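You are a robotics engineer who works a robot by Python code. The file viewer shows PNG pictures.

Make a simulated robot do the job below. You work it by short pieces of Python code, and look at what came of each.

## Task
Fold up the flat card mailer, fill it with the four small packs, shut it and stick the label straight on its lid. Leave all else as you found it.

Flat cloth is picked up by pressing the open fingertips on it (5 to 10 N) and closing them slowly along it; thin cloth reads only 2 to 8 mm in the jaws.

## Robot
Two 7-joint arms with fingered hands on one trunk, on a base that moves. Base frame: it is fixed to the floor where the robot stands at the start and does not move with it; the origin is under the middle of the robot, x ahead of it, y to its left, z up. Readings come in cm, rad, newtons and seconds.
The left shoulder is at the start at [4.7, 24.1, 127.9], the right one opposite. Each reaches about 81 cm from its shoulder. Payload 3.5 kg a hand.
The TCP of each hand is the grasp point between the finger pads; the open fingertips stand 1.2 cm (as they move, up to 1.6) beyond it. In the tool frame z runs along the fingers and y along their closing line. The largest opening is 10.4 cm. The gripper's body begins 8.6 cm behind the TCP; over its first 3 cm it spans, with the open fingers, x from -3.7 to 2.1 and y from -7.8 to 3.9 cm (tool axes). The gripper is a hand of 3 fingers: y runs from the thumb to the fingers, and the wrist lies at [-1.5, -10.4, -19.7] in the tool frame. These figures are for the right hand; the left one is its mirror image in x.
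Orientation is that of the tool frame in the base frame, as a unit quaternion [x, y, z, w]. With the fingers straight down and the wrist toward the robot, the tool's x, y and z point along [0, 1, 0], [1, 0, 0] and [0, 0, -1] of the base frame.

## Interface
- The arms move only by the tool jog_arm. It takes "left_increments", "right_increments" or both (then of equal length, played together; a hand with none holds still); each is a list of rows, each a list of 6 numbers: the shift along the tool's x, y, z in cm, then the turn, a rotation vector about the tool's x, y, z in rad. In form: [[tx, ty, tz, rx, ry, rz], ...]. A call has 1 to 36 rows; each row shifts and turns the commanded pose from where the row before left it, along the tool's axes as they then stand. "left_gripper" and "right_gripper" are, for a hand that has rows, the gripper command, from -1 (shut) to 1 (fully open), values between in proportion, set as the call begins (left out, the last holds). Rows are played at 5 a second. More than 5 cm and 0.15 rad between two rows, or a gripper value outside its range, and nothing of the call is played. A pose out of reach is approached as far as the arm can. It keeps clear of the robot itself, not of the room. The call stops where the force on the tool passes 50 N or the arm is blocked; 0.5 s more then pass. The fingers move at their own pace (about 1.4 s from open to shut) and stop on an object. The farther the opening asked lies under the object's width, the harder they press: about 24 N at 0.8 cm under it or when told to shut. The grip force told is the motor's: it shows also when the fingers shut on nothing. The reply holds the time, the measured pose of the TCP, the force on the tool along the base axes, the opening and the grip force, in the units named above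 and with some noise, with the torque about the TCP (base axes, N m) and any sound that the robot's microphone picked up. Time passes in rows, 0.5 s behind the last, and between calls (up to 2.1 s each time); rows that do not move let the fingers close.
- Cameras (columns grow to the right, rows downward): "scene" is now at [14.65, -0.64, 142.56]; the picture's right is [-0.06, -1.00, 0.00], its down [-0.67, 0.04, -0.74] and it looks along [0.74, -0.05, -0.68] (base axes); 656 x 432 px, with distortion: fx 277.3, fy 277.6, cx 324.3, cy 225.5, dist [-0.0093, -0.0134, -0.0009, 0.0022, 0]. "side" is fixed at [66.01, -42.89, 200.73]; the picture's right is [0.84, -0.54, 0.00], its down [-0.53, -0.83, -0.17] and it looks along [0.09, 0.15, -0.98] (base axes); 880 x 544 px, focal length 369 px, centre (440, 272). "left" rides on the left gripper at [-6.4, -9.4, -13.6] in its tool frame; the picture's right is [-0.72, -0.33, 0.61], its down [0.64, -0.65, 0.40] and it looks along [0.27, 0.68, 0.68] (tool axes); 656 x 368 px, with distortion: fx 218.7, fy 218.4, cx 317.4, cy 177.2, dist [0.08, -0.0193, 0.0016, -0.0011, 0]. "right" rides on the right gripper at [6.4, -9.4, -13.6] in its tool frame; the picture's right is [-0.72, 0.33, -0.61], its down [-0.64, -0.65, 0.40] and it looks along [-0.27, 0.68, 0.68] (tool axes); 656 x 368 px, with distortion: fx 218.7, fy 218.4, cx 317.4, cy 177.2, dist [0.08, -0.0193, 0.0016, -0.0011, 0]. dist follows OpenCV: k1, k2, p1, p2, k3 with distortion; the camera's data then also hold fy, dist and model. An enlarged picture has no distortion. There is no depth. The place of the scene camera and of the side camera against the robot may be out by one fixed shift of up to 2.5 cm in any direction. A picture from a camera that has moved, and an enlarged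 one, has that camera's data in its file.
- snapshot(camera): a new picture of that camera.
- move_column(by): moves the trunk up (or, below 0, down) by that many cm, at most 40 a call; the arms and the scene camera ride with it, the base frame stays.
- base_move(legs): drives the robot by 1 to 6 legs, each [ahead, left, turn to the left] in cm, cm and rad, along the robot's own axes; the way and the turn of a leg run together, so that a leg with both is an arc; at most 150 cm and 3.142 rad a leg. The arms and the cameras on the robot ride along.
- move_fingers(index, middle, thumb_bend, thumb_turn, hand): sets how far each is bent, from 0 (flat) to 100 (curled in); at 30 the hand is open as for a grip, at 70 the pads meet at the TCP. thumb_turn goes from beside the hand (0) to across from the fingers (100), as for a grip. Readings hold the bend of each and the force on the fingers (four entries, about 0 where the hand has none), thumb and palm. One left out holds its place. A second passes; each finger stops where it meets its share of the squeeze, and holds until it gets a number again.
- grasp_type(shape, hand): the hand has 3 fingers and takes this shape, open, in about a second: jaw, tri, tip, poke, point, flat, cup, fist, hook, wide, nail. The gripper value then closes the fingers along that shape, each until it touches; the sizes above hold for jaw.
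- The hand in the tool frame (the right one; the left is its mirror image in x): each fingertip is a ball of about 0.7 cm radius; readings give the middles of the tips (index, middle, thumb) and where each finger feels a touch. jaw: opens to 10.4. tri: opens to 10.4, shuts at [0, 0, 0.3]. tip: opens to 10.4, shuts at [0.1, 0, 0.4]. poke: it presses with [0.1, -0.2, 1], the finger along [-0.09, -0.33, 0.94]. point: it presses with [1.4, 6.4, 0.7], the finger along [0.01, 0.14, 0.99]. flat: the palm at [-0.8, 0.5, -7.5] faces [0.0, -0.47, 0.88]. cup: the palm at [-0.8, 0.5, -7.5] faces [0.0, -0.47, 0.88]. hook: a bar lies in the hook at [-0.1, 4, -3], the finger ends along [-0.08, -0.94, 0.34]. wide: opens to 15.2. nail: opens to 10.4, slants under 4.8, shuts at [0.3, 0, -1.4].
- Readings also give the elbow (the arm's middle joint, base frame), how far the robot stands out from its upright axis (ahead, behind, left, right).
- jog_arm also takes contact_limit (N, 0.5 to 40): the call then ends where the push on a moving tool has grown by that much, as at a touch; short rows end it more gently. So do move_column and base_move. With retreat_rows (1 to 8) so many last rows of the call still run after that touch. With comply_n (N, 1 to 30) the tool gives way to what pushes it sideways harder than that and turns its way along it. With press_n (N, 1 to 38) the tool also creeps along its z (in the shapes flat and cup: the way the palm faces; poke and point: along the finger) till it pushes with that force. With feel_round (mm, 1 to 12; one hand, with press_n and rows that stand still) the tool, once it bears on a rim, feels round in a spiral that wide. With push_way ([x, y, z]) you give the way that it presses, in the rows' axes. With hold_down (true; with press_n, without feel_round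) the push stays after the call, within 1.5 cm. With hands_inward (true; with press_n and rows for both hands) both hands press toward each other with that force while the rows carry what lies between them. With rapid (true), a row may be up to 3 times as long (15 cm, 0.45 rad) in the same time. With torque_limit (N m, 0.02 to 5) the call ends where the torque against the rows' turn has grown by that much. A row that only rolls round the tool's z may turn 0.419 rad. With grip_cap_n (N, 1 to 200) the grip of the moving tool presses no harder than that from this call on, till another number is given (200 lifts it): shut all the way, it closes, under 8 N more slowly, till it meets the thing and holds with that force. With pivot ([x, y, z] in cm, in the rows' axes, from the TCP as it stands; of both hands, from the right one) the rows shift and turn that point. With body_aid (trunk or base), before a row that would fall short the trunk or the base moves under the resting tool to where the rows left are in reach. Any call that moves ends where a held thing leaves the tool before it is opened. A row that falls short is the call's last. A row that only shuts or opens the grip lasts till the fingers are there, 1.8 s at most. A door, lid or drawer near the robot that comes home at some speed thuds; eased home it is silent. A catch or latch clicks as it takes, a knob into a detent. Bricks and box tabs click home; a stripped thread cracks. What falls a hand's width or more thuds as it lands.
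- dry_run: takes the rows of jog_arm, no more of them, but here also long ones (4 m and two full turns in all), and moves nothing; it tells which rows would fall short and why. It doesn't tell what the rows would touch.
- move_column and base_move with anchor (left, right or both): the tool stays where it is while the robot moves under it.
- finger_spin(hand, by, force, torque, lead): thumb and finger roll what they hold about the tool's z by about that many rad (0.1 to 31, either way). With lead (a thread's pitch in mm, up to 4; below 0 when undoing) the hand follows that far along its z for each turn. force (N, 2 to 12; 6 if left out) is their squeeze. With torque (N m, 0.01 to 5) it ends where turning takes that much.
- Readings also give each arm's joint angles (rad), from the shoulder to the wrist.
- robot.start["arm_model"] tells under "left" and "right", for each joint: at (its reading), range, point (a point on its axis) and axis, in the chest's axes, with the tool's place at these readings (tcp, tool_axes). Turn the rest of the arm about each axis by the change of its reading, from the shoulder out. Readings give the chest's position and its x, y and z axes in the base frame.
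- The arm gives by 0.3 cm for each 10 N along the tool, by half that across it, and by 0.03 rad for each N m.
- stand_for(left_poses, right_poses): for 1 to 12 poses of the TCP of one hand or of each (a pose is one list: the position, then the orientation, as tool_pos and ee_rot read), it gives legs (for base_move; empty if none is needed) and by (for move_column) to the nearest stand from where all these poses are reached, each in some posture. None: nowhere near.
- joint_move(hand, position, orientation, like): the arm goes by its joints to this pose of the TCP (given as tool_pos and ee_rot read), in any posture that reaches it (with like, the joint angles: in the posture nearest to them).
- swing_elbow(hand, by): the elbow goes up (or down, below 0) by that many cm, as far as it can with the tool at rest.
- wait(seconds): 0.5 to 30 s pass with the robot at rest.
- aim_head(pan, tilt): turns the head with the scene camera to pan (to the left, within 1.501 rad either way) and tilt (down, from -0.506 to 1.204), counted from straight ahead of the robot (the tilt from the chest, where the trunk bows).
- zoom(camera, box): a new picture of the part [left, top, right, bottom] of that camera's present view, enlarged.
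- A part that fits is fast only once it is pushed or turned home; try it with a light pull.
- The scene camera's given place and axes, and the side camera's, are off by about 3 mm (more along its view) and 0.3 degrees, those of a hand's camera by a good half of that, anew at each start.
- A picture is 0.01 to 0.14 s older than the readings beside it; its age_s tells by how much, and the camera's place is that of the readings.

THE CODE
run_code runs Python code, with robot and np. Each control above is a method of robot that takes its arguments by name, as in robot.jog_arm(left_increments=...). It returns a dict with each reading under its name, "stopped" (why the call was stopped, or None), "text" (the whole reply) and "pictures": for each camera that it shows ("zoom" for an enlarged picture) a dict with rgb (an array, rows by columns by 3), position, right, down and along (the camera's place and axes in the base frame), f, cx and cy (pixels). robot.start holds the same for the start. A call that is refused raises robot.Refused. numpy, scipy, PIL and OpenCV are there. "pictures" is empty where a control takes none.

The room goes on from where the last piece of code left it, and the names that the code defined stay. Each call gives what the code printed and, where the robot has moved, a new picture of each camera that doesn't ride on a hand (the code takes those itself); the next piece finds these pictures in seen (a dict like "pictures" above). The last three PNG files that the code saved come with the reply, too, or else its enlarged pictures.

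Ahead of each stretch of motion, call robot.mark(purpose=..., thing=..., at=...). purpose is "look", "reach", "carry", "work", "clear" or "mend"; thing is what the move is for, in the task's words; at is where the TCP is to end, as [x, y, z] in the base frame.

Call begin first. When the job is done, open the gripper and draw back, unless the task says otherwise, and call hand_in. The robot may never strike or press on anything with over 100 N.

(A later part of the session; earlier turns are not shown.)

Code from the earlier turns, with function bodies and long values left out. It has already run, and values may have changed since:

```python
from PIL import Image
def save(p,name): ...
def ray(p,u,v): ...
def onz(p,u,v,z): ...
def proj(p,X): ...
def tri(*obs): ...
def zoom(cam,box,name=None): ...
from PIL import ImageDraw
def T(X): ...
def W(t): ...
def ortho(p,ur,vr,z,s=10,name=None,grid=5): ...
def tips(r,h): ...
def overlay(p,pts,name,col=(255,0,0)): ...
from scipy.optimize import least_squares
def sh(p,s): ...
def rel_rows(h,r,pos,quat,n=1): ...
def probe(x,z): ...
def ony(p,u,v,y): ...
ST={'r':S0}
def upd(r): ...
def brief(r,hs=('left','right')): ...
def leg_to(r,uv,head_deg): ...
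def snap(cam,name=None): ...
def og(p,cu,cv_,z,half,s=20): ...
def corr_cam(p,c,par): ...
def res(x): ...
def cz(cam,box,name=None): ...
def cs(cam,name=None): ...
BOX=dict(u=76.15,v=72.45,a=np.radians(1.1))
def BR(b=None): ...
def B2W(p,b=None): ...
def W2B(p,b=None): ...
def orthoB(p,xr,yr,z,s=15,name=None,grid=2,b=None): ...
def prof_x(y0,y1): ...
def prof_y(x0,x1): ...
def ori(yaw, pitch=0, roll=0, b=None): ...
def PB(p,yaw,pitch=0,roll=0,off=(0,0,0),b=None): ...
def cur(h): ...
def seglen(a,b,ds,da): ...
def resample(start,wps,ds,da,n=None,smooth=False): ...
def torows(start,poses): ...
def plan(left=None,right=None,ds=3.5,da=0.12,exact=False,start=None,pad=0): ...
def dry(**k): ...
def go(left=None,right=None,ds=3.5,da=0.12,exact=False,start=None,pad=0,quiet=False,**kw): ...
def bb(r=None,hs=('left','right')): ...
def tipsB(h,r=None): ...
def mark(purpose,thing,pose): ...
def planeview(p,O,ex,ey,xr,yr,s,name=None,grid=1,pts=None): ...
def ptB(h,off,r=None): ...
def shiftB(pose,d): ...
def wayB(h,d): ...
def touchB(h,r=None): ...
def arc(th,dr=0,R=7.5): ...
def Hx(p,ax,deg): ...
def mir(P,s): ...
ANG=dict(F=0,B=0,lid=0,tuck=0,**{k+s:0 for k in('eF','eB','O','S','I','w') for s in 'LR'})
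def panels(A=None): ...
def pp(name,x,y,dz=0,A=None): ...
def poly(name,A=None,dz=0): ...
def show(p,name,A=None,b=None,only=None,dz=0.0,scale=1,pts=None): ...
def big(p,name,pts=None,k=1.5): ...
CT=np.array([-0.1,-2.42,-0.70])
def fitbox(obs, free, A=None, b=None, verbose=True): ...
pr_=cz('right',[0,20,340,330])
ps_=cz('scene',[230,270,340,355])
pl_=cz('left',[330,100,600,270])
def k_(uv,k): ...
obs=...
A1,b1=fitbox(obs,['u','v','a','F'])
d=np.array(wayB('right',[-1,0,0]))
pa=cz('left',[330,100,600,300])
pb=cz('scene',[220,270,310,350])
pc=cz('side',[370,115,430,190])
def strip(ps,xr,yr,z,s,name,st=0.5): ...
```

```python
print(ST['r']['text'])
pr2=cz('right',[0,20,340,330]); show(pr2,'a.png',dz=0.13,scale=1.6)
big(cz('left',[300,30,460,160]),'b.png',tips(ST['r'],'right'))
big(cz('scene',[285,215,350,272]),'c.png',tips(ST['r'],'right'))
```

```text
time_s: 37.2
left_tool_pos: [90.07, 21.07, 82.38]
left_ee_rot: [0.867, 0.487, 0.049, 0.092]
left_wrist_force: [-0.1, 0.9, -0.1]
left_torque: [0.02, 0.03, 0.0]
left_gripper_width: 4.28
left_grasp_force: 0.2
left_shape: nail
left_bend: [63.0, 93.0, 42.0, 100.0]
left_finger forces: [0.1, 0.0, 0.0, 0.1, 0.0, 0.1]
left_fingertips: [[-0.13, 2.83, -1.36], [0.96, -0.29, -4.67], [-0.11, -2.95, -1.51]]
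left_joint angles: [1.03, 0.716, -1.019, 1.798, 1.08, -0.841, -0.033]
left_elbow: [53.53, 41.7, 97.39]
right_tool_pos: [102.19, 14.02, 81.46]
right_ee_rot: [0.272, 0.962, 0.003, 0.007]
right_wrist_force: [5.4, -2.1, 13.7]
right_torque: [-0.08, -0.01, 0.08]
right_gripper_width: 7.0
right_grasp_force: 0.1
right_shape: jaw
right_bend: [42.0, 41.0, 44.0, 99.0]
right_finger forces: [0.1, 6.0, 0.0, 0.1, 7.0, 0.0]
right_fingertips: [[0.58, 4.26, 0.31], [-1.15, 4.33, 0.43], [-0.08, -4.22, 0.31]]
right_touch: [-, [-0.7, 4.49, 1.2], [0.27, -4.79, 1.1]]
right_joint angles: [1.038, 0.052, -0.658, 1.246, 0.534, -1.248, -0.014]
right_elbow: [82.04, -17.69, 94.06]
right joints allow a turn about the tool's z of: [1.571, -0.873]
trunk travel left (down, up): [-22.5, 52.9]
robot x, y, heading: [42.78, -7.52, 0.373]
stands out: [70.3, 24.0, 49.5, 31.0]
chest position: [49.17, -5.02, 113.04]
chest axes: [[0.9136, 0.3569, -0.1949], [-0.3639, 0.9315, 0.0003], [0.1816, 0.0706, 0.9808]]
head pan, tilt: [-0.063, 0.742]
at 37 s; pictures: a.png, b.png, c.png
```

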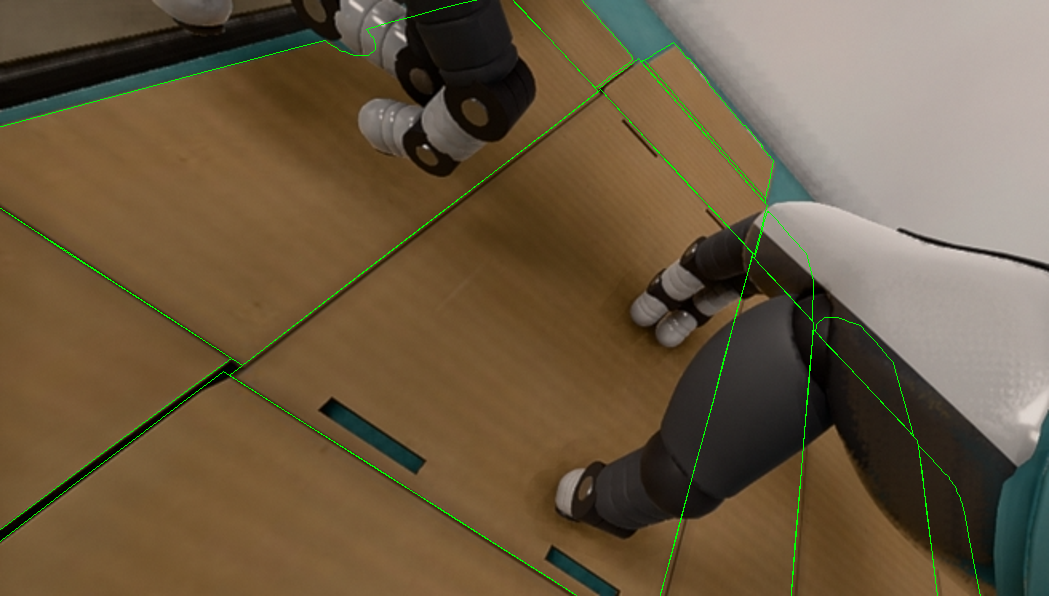

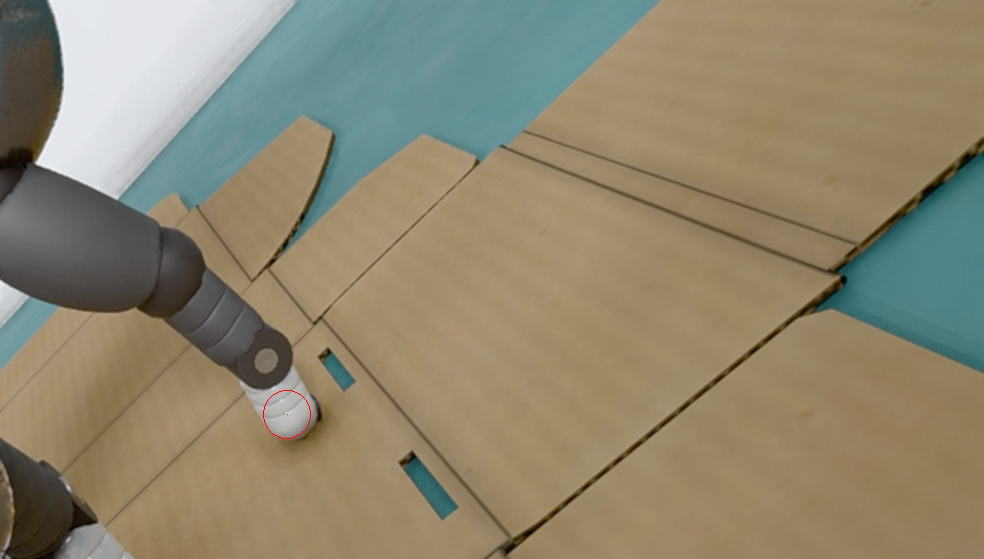

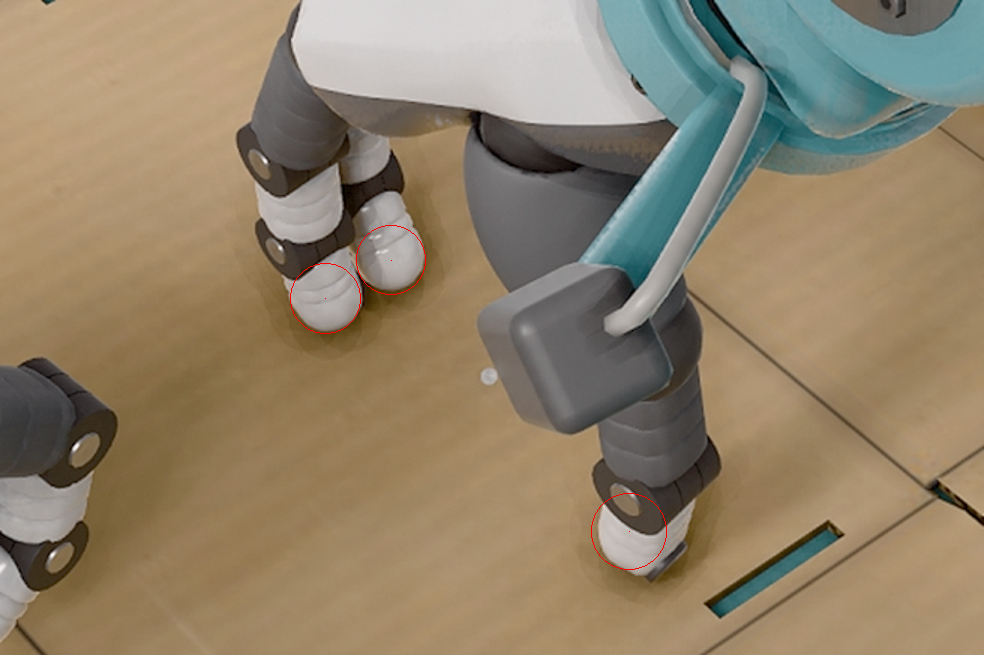

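```python
mark('mend','card mailer front wall',PB([-15.2,-5.8,0],0,11,off=CT))
r=upd(robot.jog_arm(right_increments=[list(np.array(wayB('right',[1,0,0]))*0.1)+[0,0,0]]+[[0]*6]*3,press_n=30,hold_down=True)); bb(hs=['right'])
go(left=[PB([-15.3,-5.8,1.3],0,11,off=CT),PB([-15.35,-5.8,0.35],0,11,off=CT)],ds=1,quiet=True); print(ptB('left',CT),tipsB('left')[2])
d=np.array(wayB('left',[1,0,0]))
r=upd(robot.jog_arm(left_increments=[[0]*6]*3+[list(d*0.13)+[0,0,0]]*5,press_n=2.0,push_way=wayB('left',[0,0,-1]))); bb(); print(tipsB('left')[2],touchB('left'),r['left_fingertips'],r.get('left_touch'))
c0=cur('left')
mark('work','card mailer front wall',arc(7))
r=go(left=[arc(t) for t in (0,0,0,1.5,3,5,7,7,7)],exact=True,press_n=15,push_way=wayB('left',[1,0,0])); print(tipsB('left')[2],touchB('left'),r['left_fingertips'],r.get('left_touch'))
big(cz('left',[300,170,470,290]),'a.png'); p3=cs('right','b.png')
```

```text
t 38.5 stopped: None
  >> right joints allow a turn about the tool's z of: [1.571, -0.873]
  R B [ 1.91 -5.29  1.39] F [ 5.63  0.81 28.9 ] w 7.05 g 0.0 ff [0.1, 9.2, 0.1, 0.0, 19.9, 0.0] elbT [78.6  29.7  94.53]
[-15.24  -5.62   0.28] [-15.91  -5.62   0.98]
t 41.7 stopped: None
  >> left joints allow a turn about the tool's z of: [2.793, -2.269]
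  L B [-12.54  -5.62   0.02] F [-10.96  -0.01   5.3 ] w 4.23 g 0.2 ff [0.1, 0.1, 0.0, 0.0, 11.3, 0.0] elbT [22.73 63.74 96.77]
  R B [ 2.03 -5.25  1.37] F [ 7.67 -1.34 30.1 ] w 7.06 g 0.1 ff [0.0, 10.5, 0.0, 0.0, 18.9, 0.1] elbT [78.3  29.67 94.45]
[-15.8   -5.78   0.93] [None, None, array([-15.21,  -5.5 ,   0.16])] [[-0.13, 2.83, -1.36], [0.96, -0.29, -4.67], [-0.16, -3.04, -1.49]] [None, None, [0.12, -2.6, -0.62]]
t 43.6 stopped: None
  >> left joints allow a turn about the tool's z of: [2.793, -1.92]
  L B [-12.59  -5.44   0.42] F [-18.7   -0.84  -0.4 ] w 4.23 g 0.0 ff [0.0, 0.0, 0.1, 0.0, 18.3, 0.0] elbT [22.35 63.79 97.03]
  R B [ 1.96 -5.39  1.42] F [ 8.7  -0.34 29.8 ] w 7.23 g 0.1 ff [0.0, 9.5, 0.0, 0.0, 20.0, 0.0] elbT [78.62 30.09 94.68]
[-15.72  -5.68   1.26] [None, None, array([-15.03,  -5.21,   0.57])] [[-0.13, 2.83, -1.36], [0.96, -0.29, -4.67], [-0.25, -2.93, -1.38]] [None, None, [0.22, -2.38, -0.58]]
at 44 s; pictures: scene, side, a.png, b.png
```

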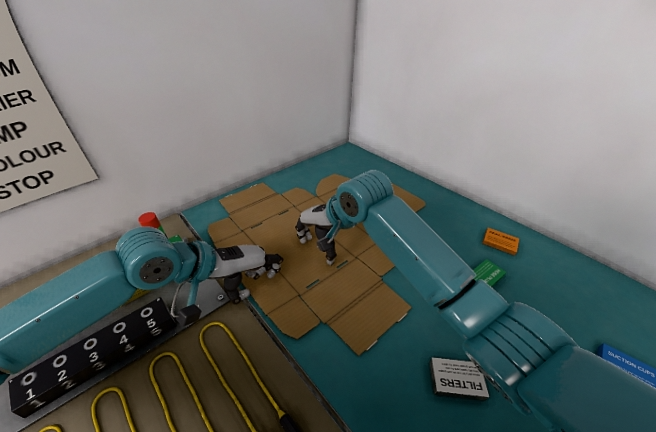

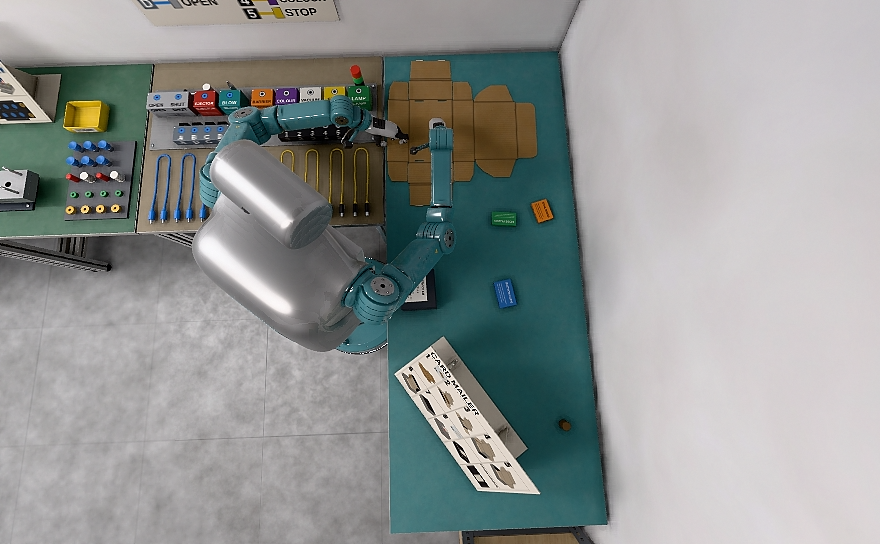

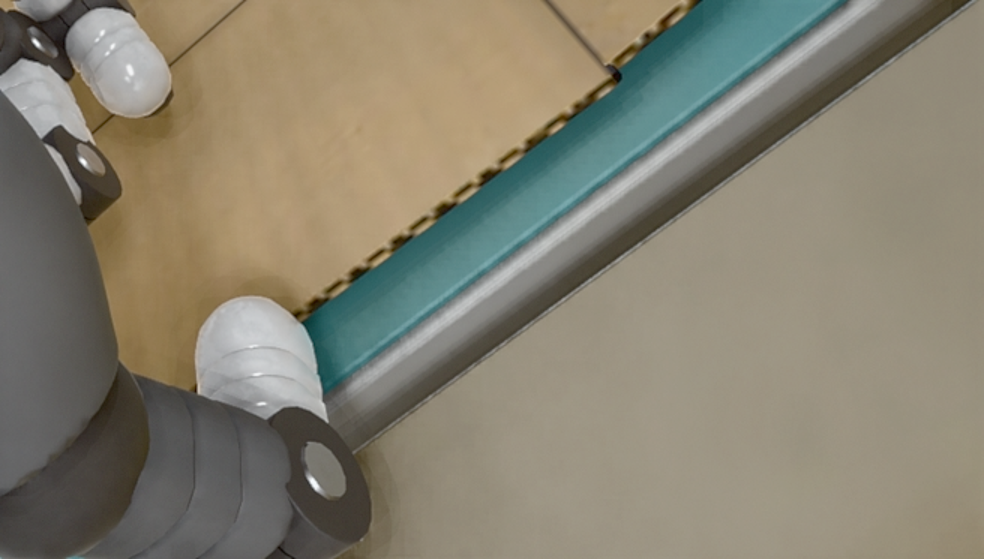

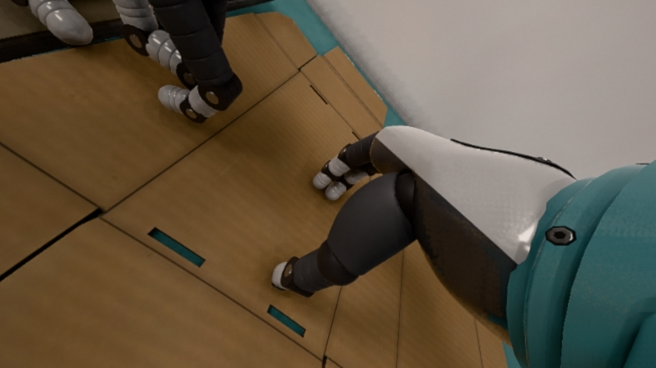

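```python
mark('work','card mailer front wall',arc(62))
r=go(left=[arc(t+2) for t in (9,14,20,26,33,40,47,54,60)],start={'left':arc(5+2)},exact=True,press_n=16,push_way=wayB('left',[1,0,0])); print(tipsB('left')[2],touchB('left'),r['left_fingertips'],r.get('left_touch'))
p1=cz('scene',[190,200,330,350],'a.png'); p3=cs('right','b.png')
```

```text
t 45.9 stopped: None
  >> left joints allow a turn about the tool's z of: [1.745, -1.745]
  L B [-7.54 -5.6   6.6 ] F [0.06 0.28 0.  ] w 4.2 g 0.0 ff [0.0, 0.0, 0.1, 0.0, 0.1, 0.1] elbT [27.65 65.07 98.89]
  R B [ 2.   -5.38  1.41] F [ 7.27 -0.88 30.3 ] w 7.11 g 0.2 ff [0.0, 10.1, 0.0, 0.0, 19.9, 0.1] elbT [78.62 30.09 94.68]
[-10.53  -5.79   7.56] [] [[-0.13, 2.83, -1.36], [0.96, -0.29, -4.67], [-0.2, -2.75, -1.5]] None
at 46 s; pictures: scene, side, a.png, b.png
```

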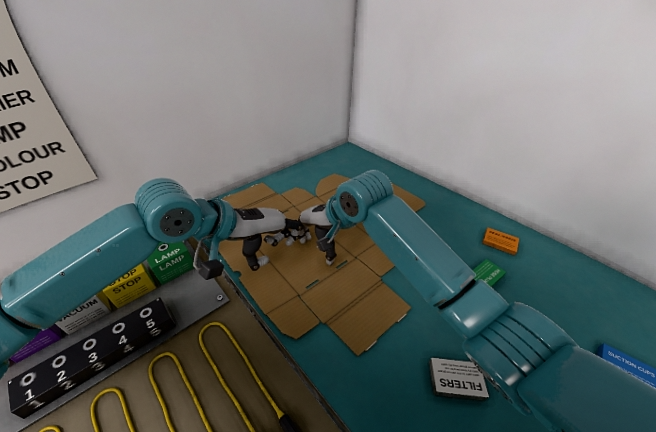

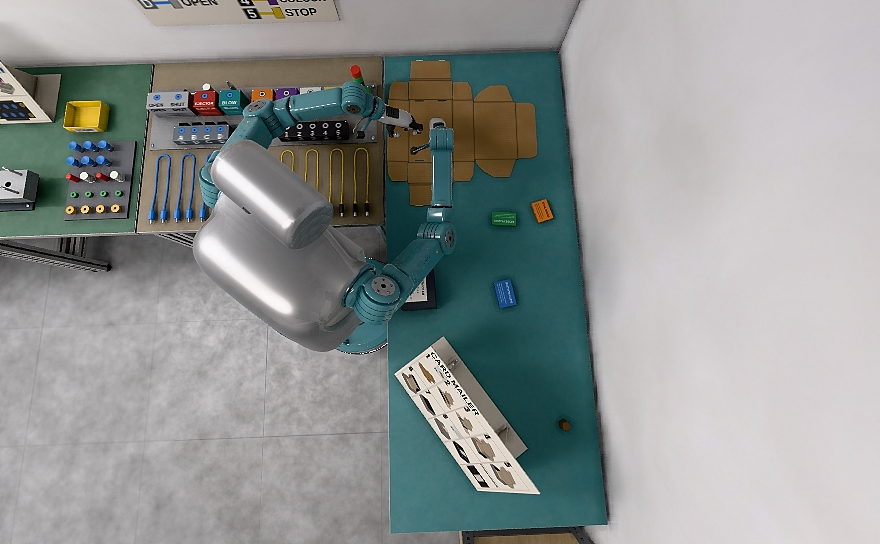

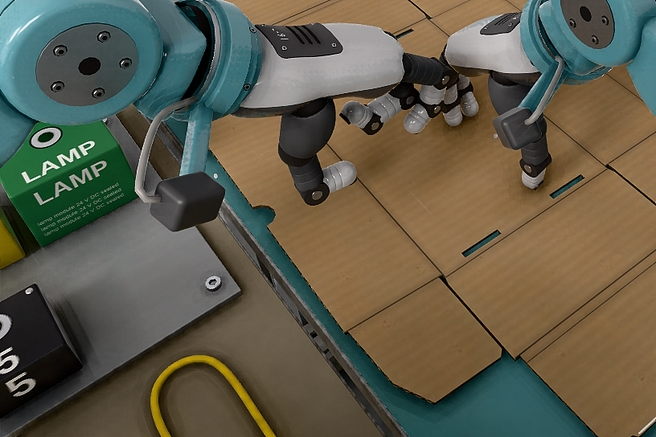

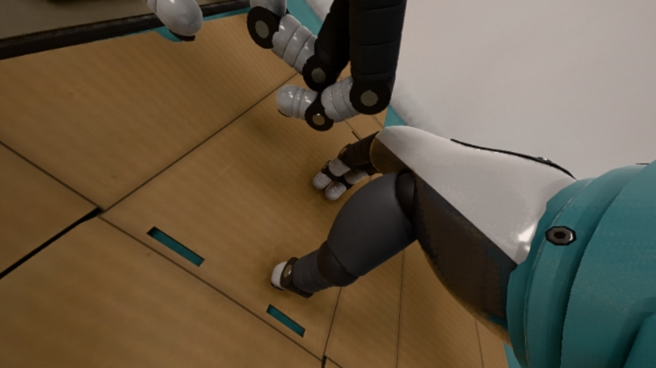

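```python
ps_=cz('scene',[230,270,340,355]); show(ps_,'a.png',dz=0.13,scale=1.4)
pl_=cz('left',[330,100,600,300]); show(pl_,'b.png',dz=0.13,scale=1.4)
pr_=cz('right',[0,20,340,330]); show(pr_,'c.png',dz=0.13,scale=1.6)
```

```text
at 46 s; pictures: a.png, b.png, c.png
```

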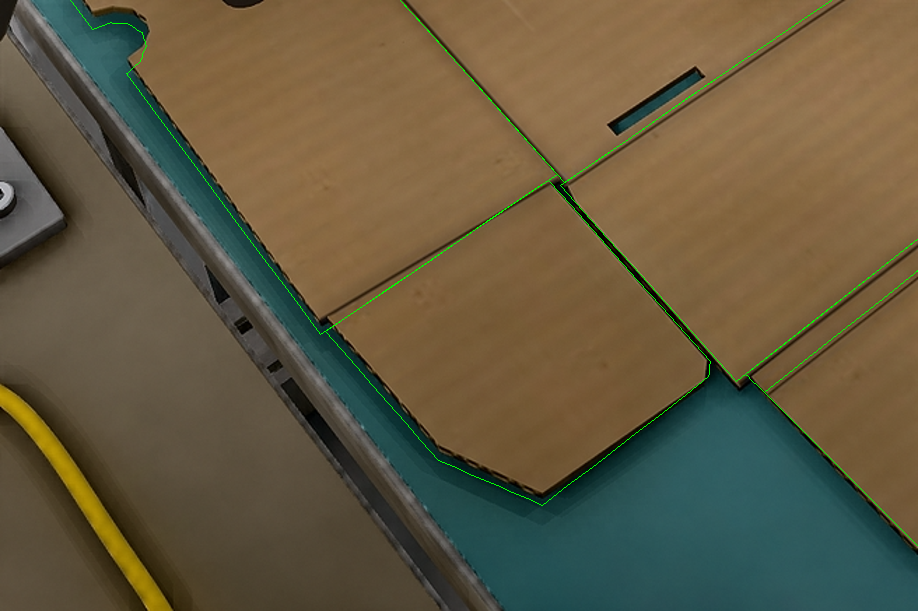

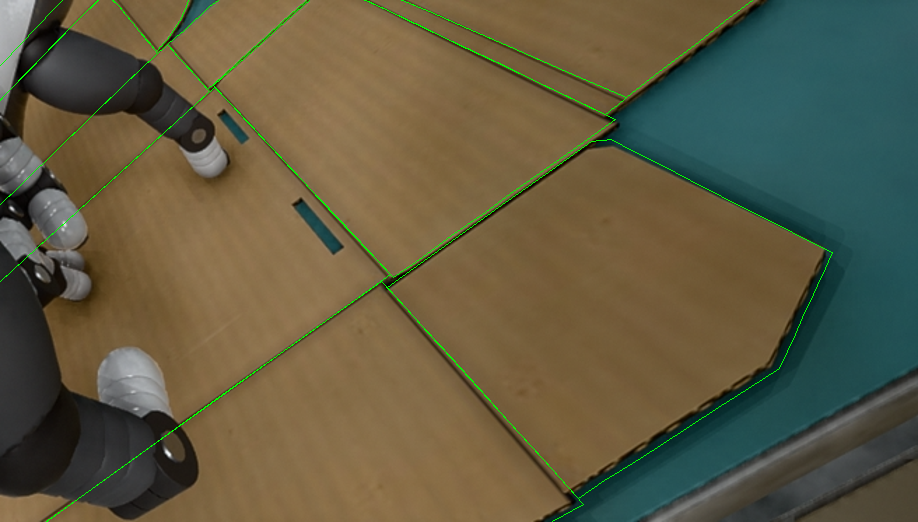

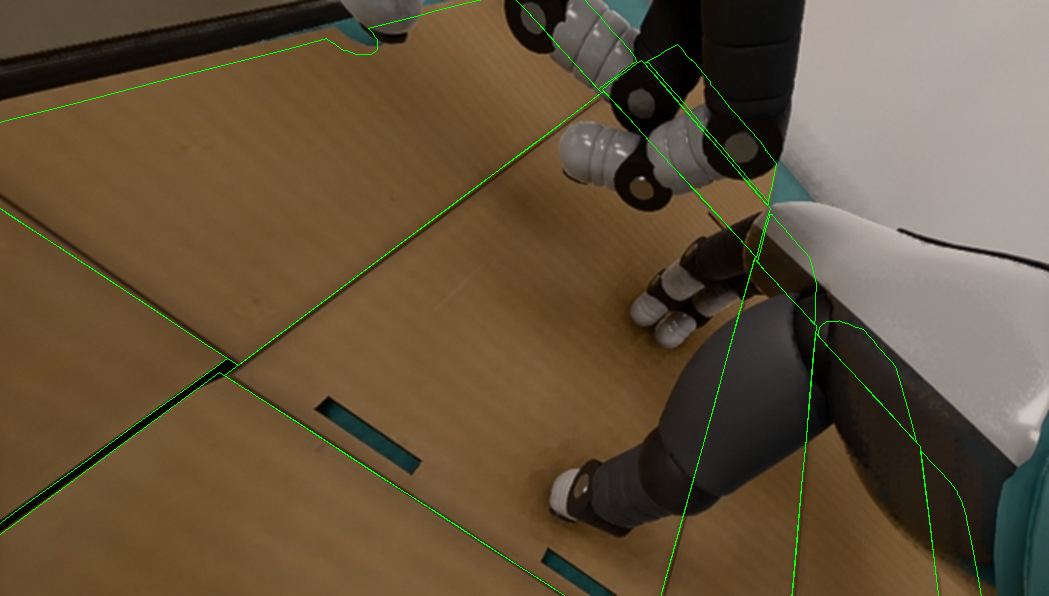

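```python
mark('mend','card mailer front wall',PB([-15.3,-5.8,0.2],0,11,off=CT))
go(left=[PB([-14.5,-5.8,3.6],0,11,off=CT),PB([-15.8,-5.8,1.6],0,11,off=CT),PB([-15.75,-5.8,0.25],0,11,off=CT)],ds=1.5,quiet=True); print(ptB('left',CT),tipsB('left')[2])
r=go(left=[PB([-14.9,-5.8,0.2],0,11,off=CT)],ds=0.15,contact_limit=7); print(ptB('left',CT),tipsB('left')[2],touchB('left'),r['left_fingertips'],r.get('left_touch'))
big(cz('left',[300,170,470,290]),'a.png'); big(cz('scene',[205,270,285,325]),'b.png')
```

```text
[-15.79  -5.78   0.24] [-16.27  -5.88   0.96]
t 49.5 stopped: None
  >> left joints allow a turn about the tool's z of: [2.793, -1.92]
  L B [-12.7   -5.84  -0.11] F [-5.08  0.95  2.3 ] w 4.22 g 0.1 ff [0.0, 0.0, 0.0, 0.1, 5.0, 0.1] elbT [22.22 63.43 96.39]
  R B [ 1.94 -5.37  1.43] F [ 4.77 -1.03 30.7 ] w 7.36 g 0.0 ff [0.0, 10.8, 0.1, 0.0, 19.8, 0.0] elbT [78.61 29.61 94.26]
[-15.21  -5.92   0.13] [-15.85  -5.88   0.84] [None, None, array([-15.38,  -5.81,   0.62])] [[-0.13, 2.83, -1.36], [0.96, -0.29, -4.67], [-0.06, -2.92, -1.52]] [None, None, [0.01, -2.5, -1.22]]
at 50 s; pictures: scene, side, a.png, b.png
```

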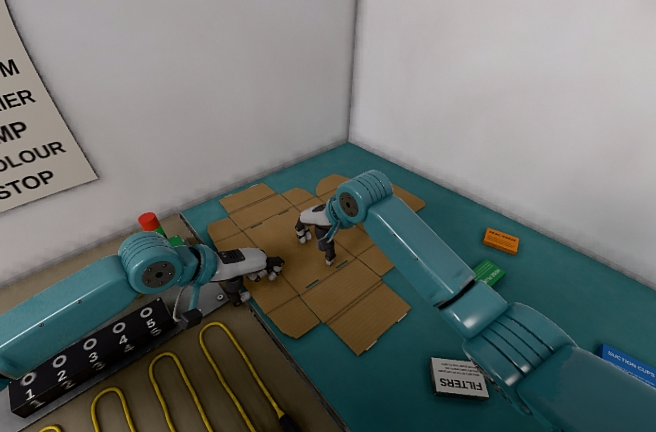

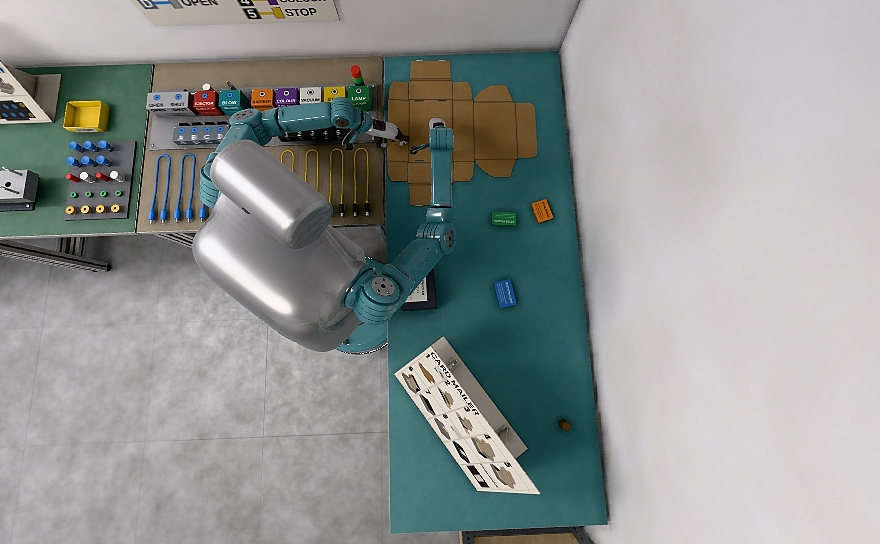

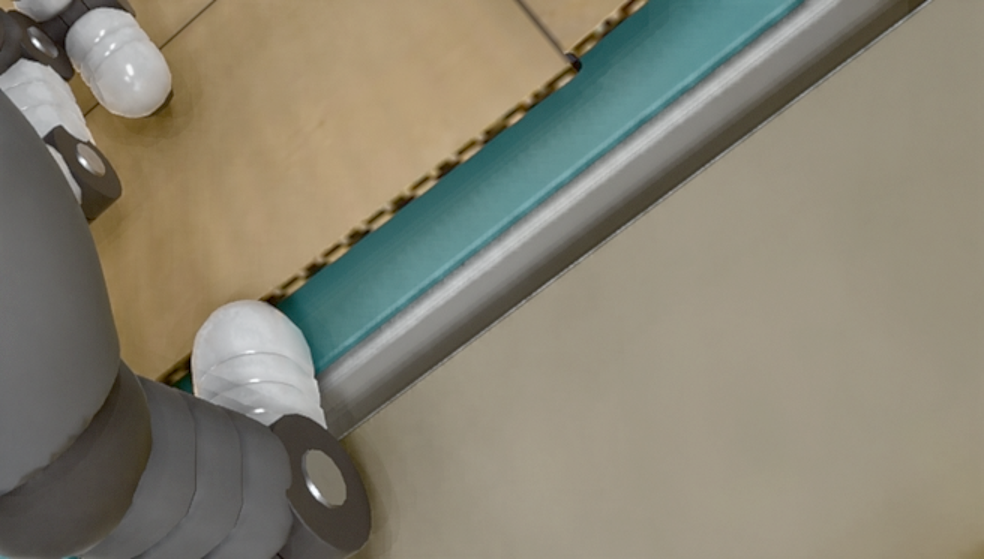

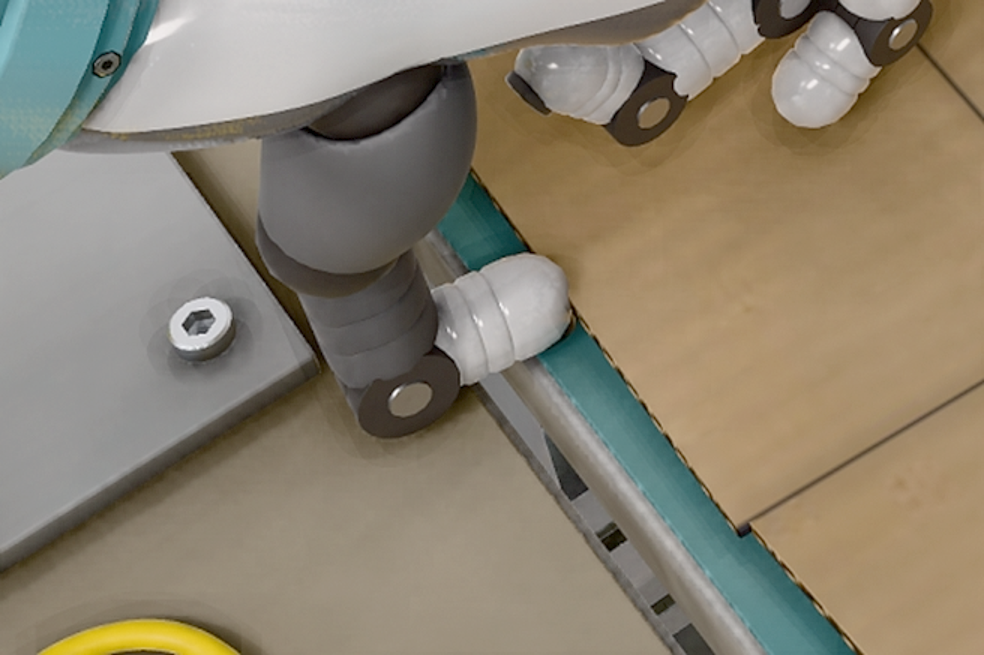

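```python
c0=shiftB(cur('left'),[0,0,-0.5])
mark('work','card mailer front wall',arc(28))
r=go(left=[arc(t) for t in (4,4,7,11,15,19,23,27,27,27)],start={'left':arc(4)},exact=True,press_n=12,push_way=wayB('left',[1,0,0])); print(tipsB('left')[2],touchB('left'),r['left_fingertips'],r.get('left_touch'))
p1=cz('scene',[190,200,330,350],'a.png')
```

```text
t 52.0 stopped: None
  >> left joints allow a turn about the tool's z of: [2.793, -1.745]
  L B [-11.86  -5.76   2.71] F [-10.09  -0.65   0.7 ] w 4.21 g 0.2 ff [0.0, 0.1, 0.0, 0.0, 10.0, 0.0] elbT [22.97 64.24 97.53]
  R B [ 1.91 -5.38  1.41] F [ 5.46 -2.13 29.7 ] w 7.17 g 0.1 ff [0.0, 10.6, 0.0, 0.0, 19.1, 0.1] elbT [78.61 29.61 94.26]
[-15.01  -5.81   3.65] [None, None, array([-14.49,  -5.94,   3.45])] [[-0.13, 2.83, -1.36], [0.96, -0.29, -4.67], [-0.06, -2.92, -1.52]] [None, None, [-0.19, -2.45, -1.22]]
at 52 s; pictures: scene, side, a.png
```

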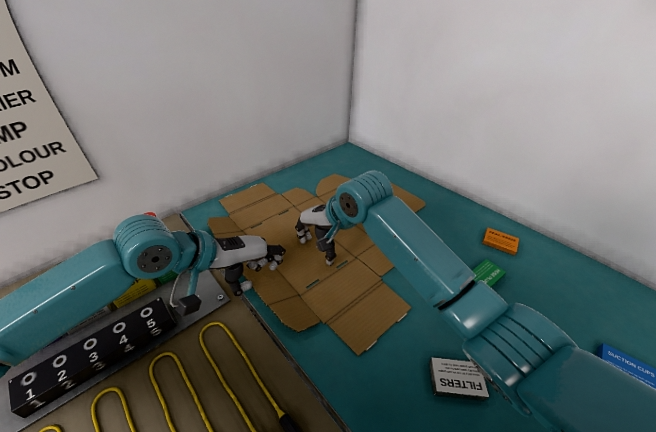

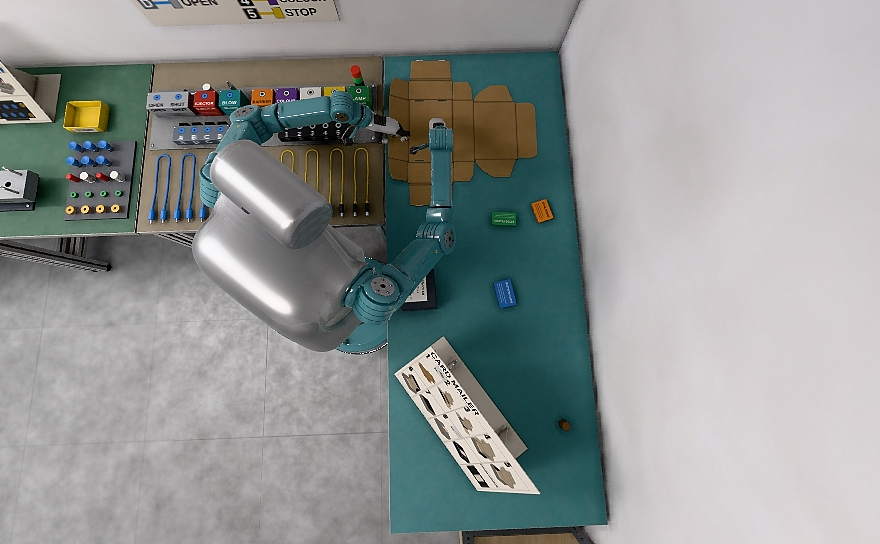

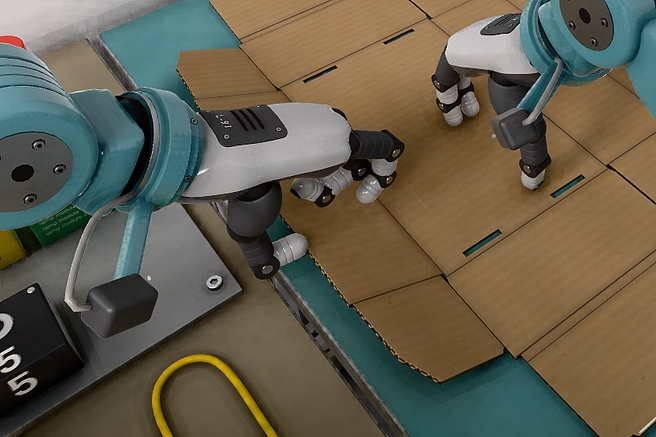

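```python
TH_C=np.array([-0.06,-2.92,-1.52])
def ballF(th,r,n):  # ball centre for front wall at angle th: r from the crease, n off the outer face
    t=np.radians(th); return np.array([-7.65-r*np.cos(t)-n*np.sin(t),0,0.15+r*np.sin(t)-n*np.cos(t)])
mark('work','card mailer front wall',arc(72))
r=go(left=[arc(t) for t in (31,37,43,49,55,61,66,70)],start={'left':arc(27)},exact=True,press_n=11,push_way=wayB('left',[1,0,0])); print(tipsB('left')[2],touchB('left'),r['left_fingertips'],r.get('left_touch'))
p1=cz('scene',[190,200,330,350],'a.png'); p3=cs('right','b.png')
```

```text
t 54.1 stopped: None
  >> left joints allow a turn about the tool's z of: [2.094, -1.745]
  L B [-8.83 -5.77  6.18] F [-3.47  1.02 -2.6 ] w 4.28 g 0.1 ff [0.0, 0.0, 0.0, 0.1, 3.3, 0.0] elbT [26.25 65.06 98.38]
  R B [ 1.94 -5.37  1.41] F [ 4.1  -3.92 31.3 ] w 7.1 g 0.0 ff [0.0, 13.2, 0.1, 0.0, 17.4, 0.0] elbT [78.67 29.71 94.22]
[-11.81  -5.94   7.19] [None, None, array([-11.35,  -5.82,   6.48])] [[-0.13, 2.83, -1.36], [0.96, -0.29, -4.67], [-0.19, -2.73, -1.57]] [None, None, [-0.06, -2.41, -0.78]]
at 54 s; pictures: scene, side, a.png, b.png
```

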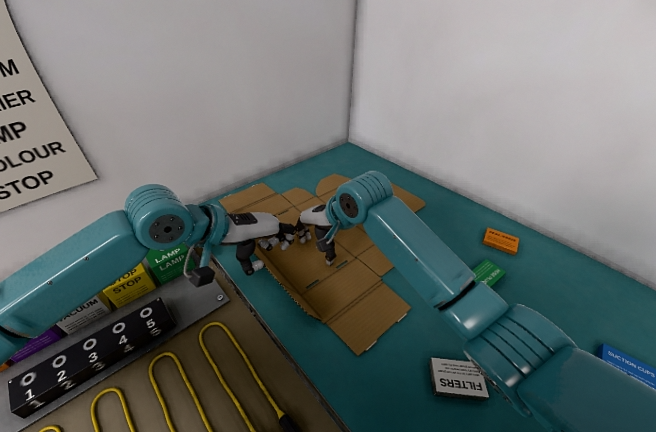

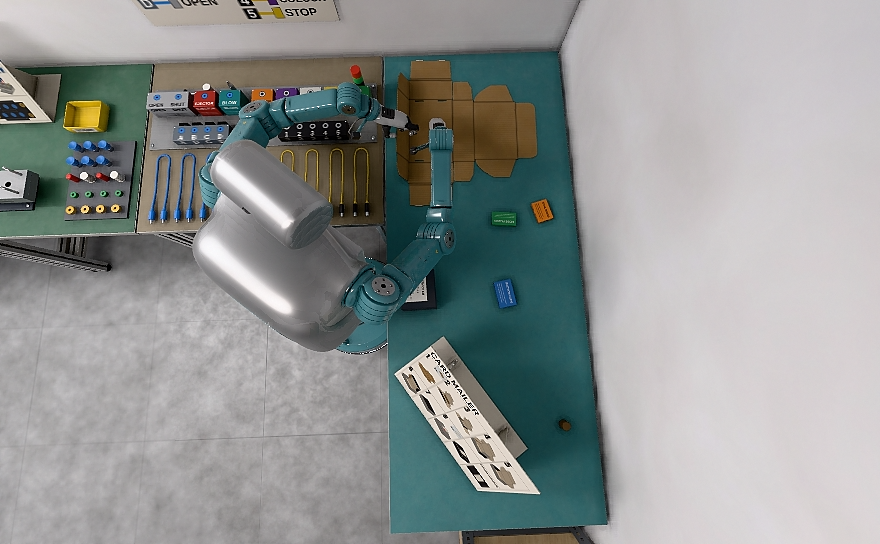

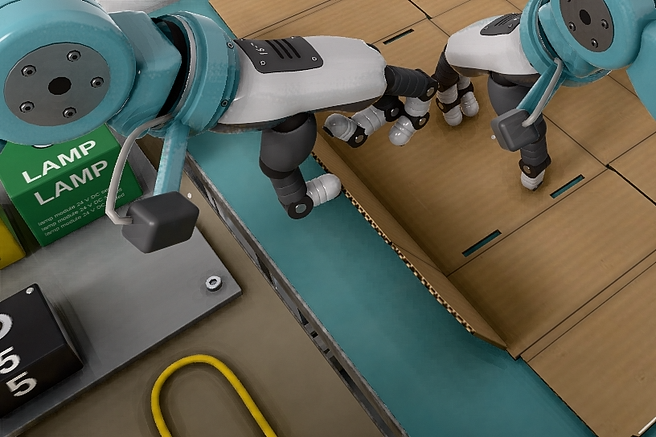

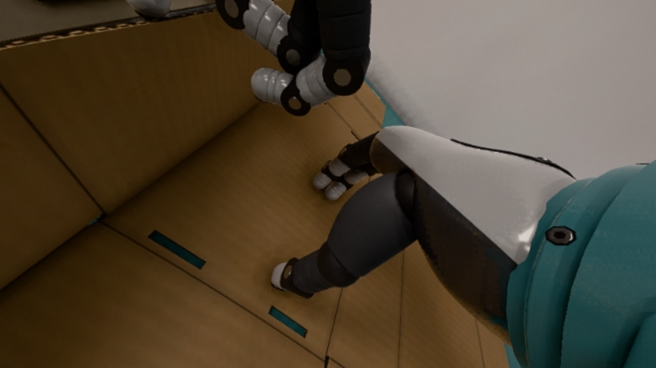

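```python
c1=cur('left'); 
def arc2(th,dr=0):
    t=np.radians(th); t0=np.radians(60); return shiftB(c1,[7.4*np.cos(t0)-(7.4-dr)*np.cos(t),0,(7.4-dr)*np.sin(t)-7.4*np.sin(t0)])
def thumbL(p,pitch,yaw=0): return PB(p,yaw,pitch,off=TH_C)
mark('work','card mailer front wall',thumbL([-14.5,4,4.5],25))
r=go(left=[arc2(66,0.15),arc2(73,0.25),arc2(80,0.3),arc2(86,0.35),arc2(86,0.35),arc2(78,0.35),arc2(68,0.3),arc2(58,0.25),arc2(48,0.1),arc2(42,-0.6),thumbL([-15.2,-4,5.6],16),thumbL([-15.4,-1,5.2],20),thumbL([-15.2,2,4.8],24),thumbL([-15,4,4.5],25)],exact=True); print(tipsB('left')[2],touchB('left'))
ps_=cz('scene',[190,200,340,355]); A=dict(ANG,F=50); show(ps_,'a.png',A=A,scale=1.4,only=['F','eFR','eFL','base']); pd_=cz('side',[380,55,480,210]); show(pd_,'b.png',A=A,scale=1.2,only=['F','eFR','eFL','base'])
```

```text
t 57.4 stopped: None
  >> left joints allow a turn about the tool's z of: [1.222, -0.175]
  L B [-11.6    4.19   4.48] F [-0.4  -0.49 -0.2 ] w 4.26 g 0.0 ff [0.0, 0.0, 0.0, 0.0, 0.0, 0.0] elbT [22.79 64.22 97.18]
  R B [ 1.97 -5.43  1.43] F [ 4.37 -2.46 30.8 ] w 7.17 g 0.0 ff [0.1, 11.2, 0.1, 0.1, 19.5, 0.0] elbT [78.35 29.87 94.42]
[-14.83   4.13   4.63] []
at 57 s; pictures: scene, side, a.png, b.png
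```

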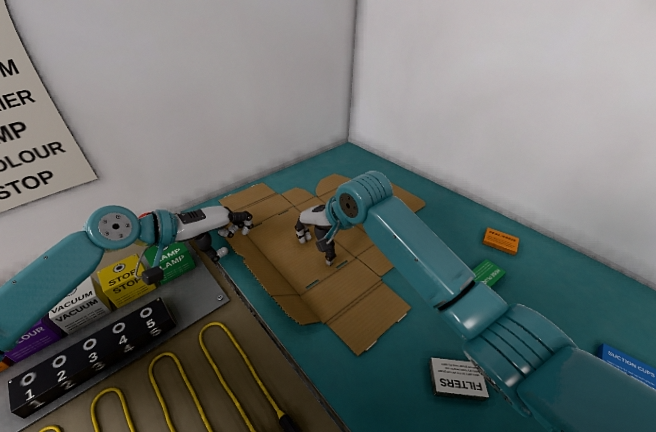

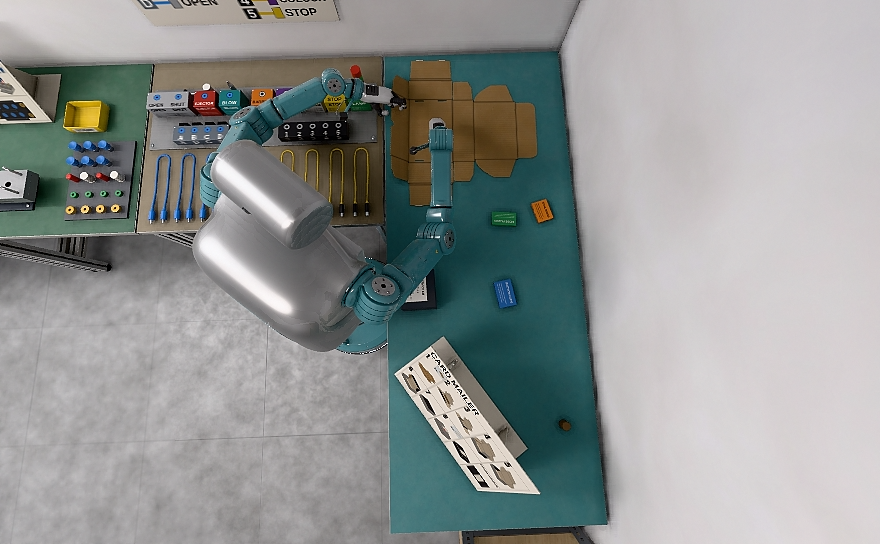

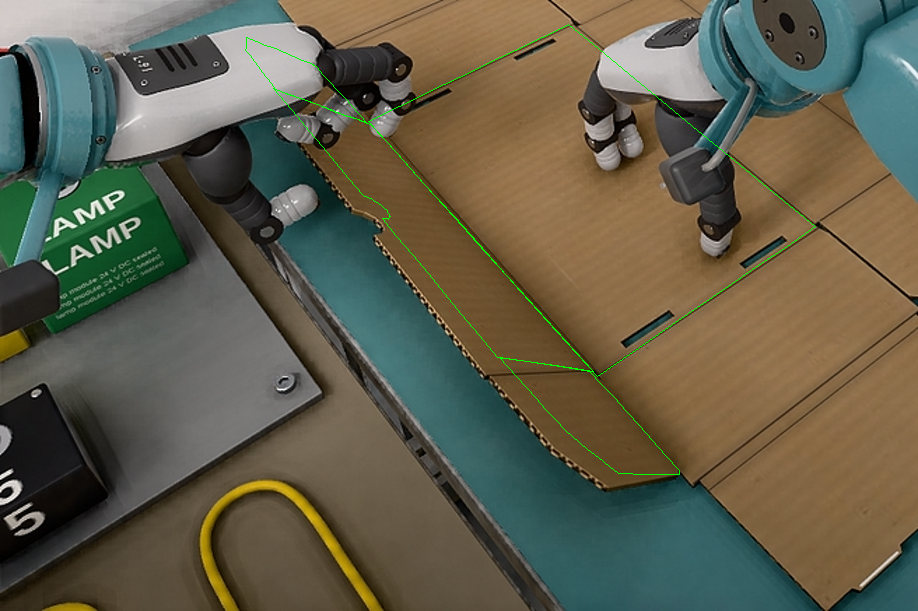

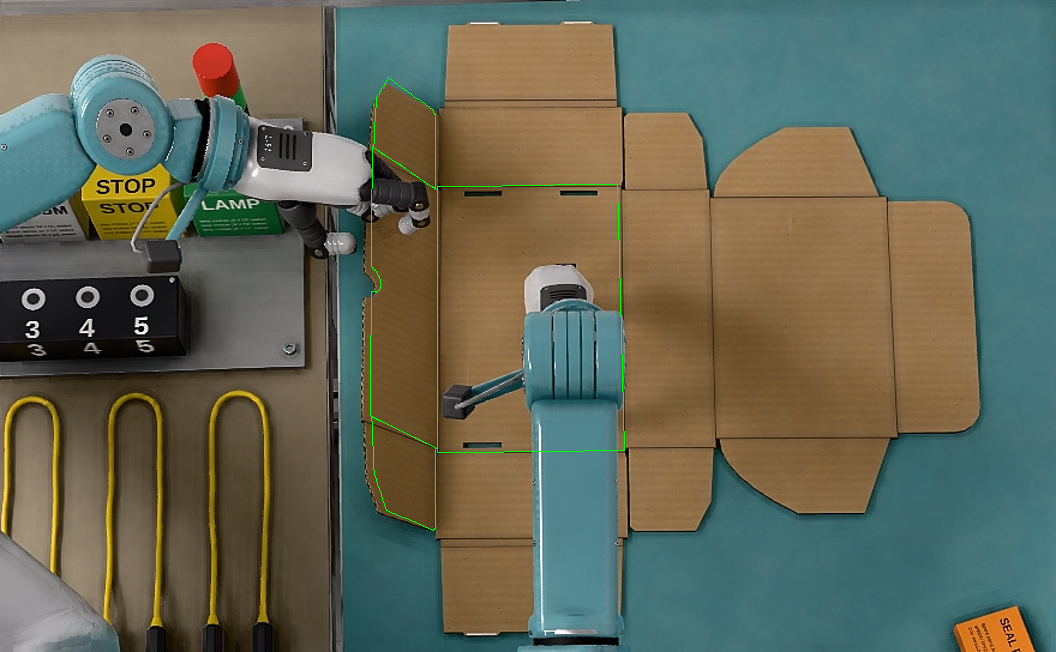

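```python
Yv=np.array([0,4.1,0])
path=[thumbL([-14.3,4.1,3.8],25)]+[thumbL(ballF(t,6.2,0.92 if t<110 else 1.0)+Yv,25) for t in (43,54,66,78,90,102,113,123,131,136,138,138)]
mark('work','card mailer front wall',path[-1])
r=go(left=path,exact=True); print(tipsB('left')[2],touchB('left'))
ps_=cz('scene',[190,200,340,355]); show(ps_,'a.png',A=dict(ANG,F=138),scale=1.4,only=['F','eFR','eFL','base'])
back=[thumbL(ballF(t,6.2,1.0)+Yv,25) for t in (128,116,104,92,80,72)]
mark('clear','card mailer front wall',back[-1])
r=go(left=back,exact=True); print(touchB('left'))
ps_=cz('scene',[190,200,340,355]); show(ps_,'b.png',A=dict(ANG,F=90),scale=1.4,only=['F','eFR','eFL','base']); pd_=cz('side',[380,55,480,210]); show(pd_,'c.png',A=dict(ANG,F=90),scale=1.2,only=['F','eFR','eFL','base'])
```

```text
t 60.5 stopped: None
  >> left joints allow a turn about the tool's z of: [0.524, -0.175]
  L B [-0.67  4.1   5.07] F [-6.   -0.21  1.3 ] w 4.25 g 0.1 ff [0.0, 0.0, 0.1, 0.0, 7.1, 0.0] elbT [34.11 63.63 97.89]
  R B [ 1.99 -5.44  1.41] F [ 5.19 -2.65 30.4 ] w 7.05 g 0.2 ff [0.0, 11.6, 0.0, 0.1, 18.1, 0.0] elbT [78.57 29.75 94.3 ]
[-3.9   3.99  5.23] [None, None, array([-3.09,  4.27,  4.61])]
t 62.1 stopped: None
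  >> left joints allow a turn about the tool's z of: [0.873, -0.175]
  L B [-7.13  4.14  5.47] F [ 0.11  0.77 -0.3 ] w 4.18 g 0.1 ff [0.1, 0.0, 0.0, 0.0, 0.1, 0.0] elbT [26.87 64.29 97.37]
  R B [ 1.99 -5.43  1.42] F [ 5.13 -1.04 30.4 ] w 7.13 g 0.1 ff [0.0, 10.5, 0.1, 0.0, 19.7, 0.1] elbT [78.65 29.71 94.65]
[]
at 62 s; pictures: scene, side, a.png, b.png, c.png
```

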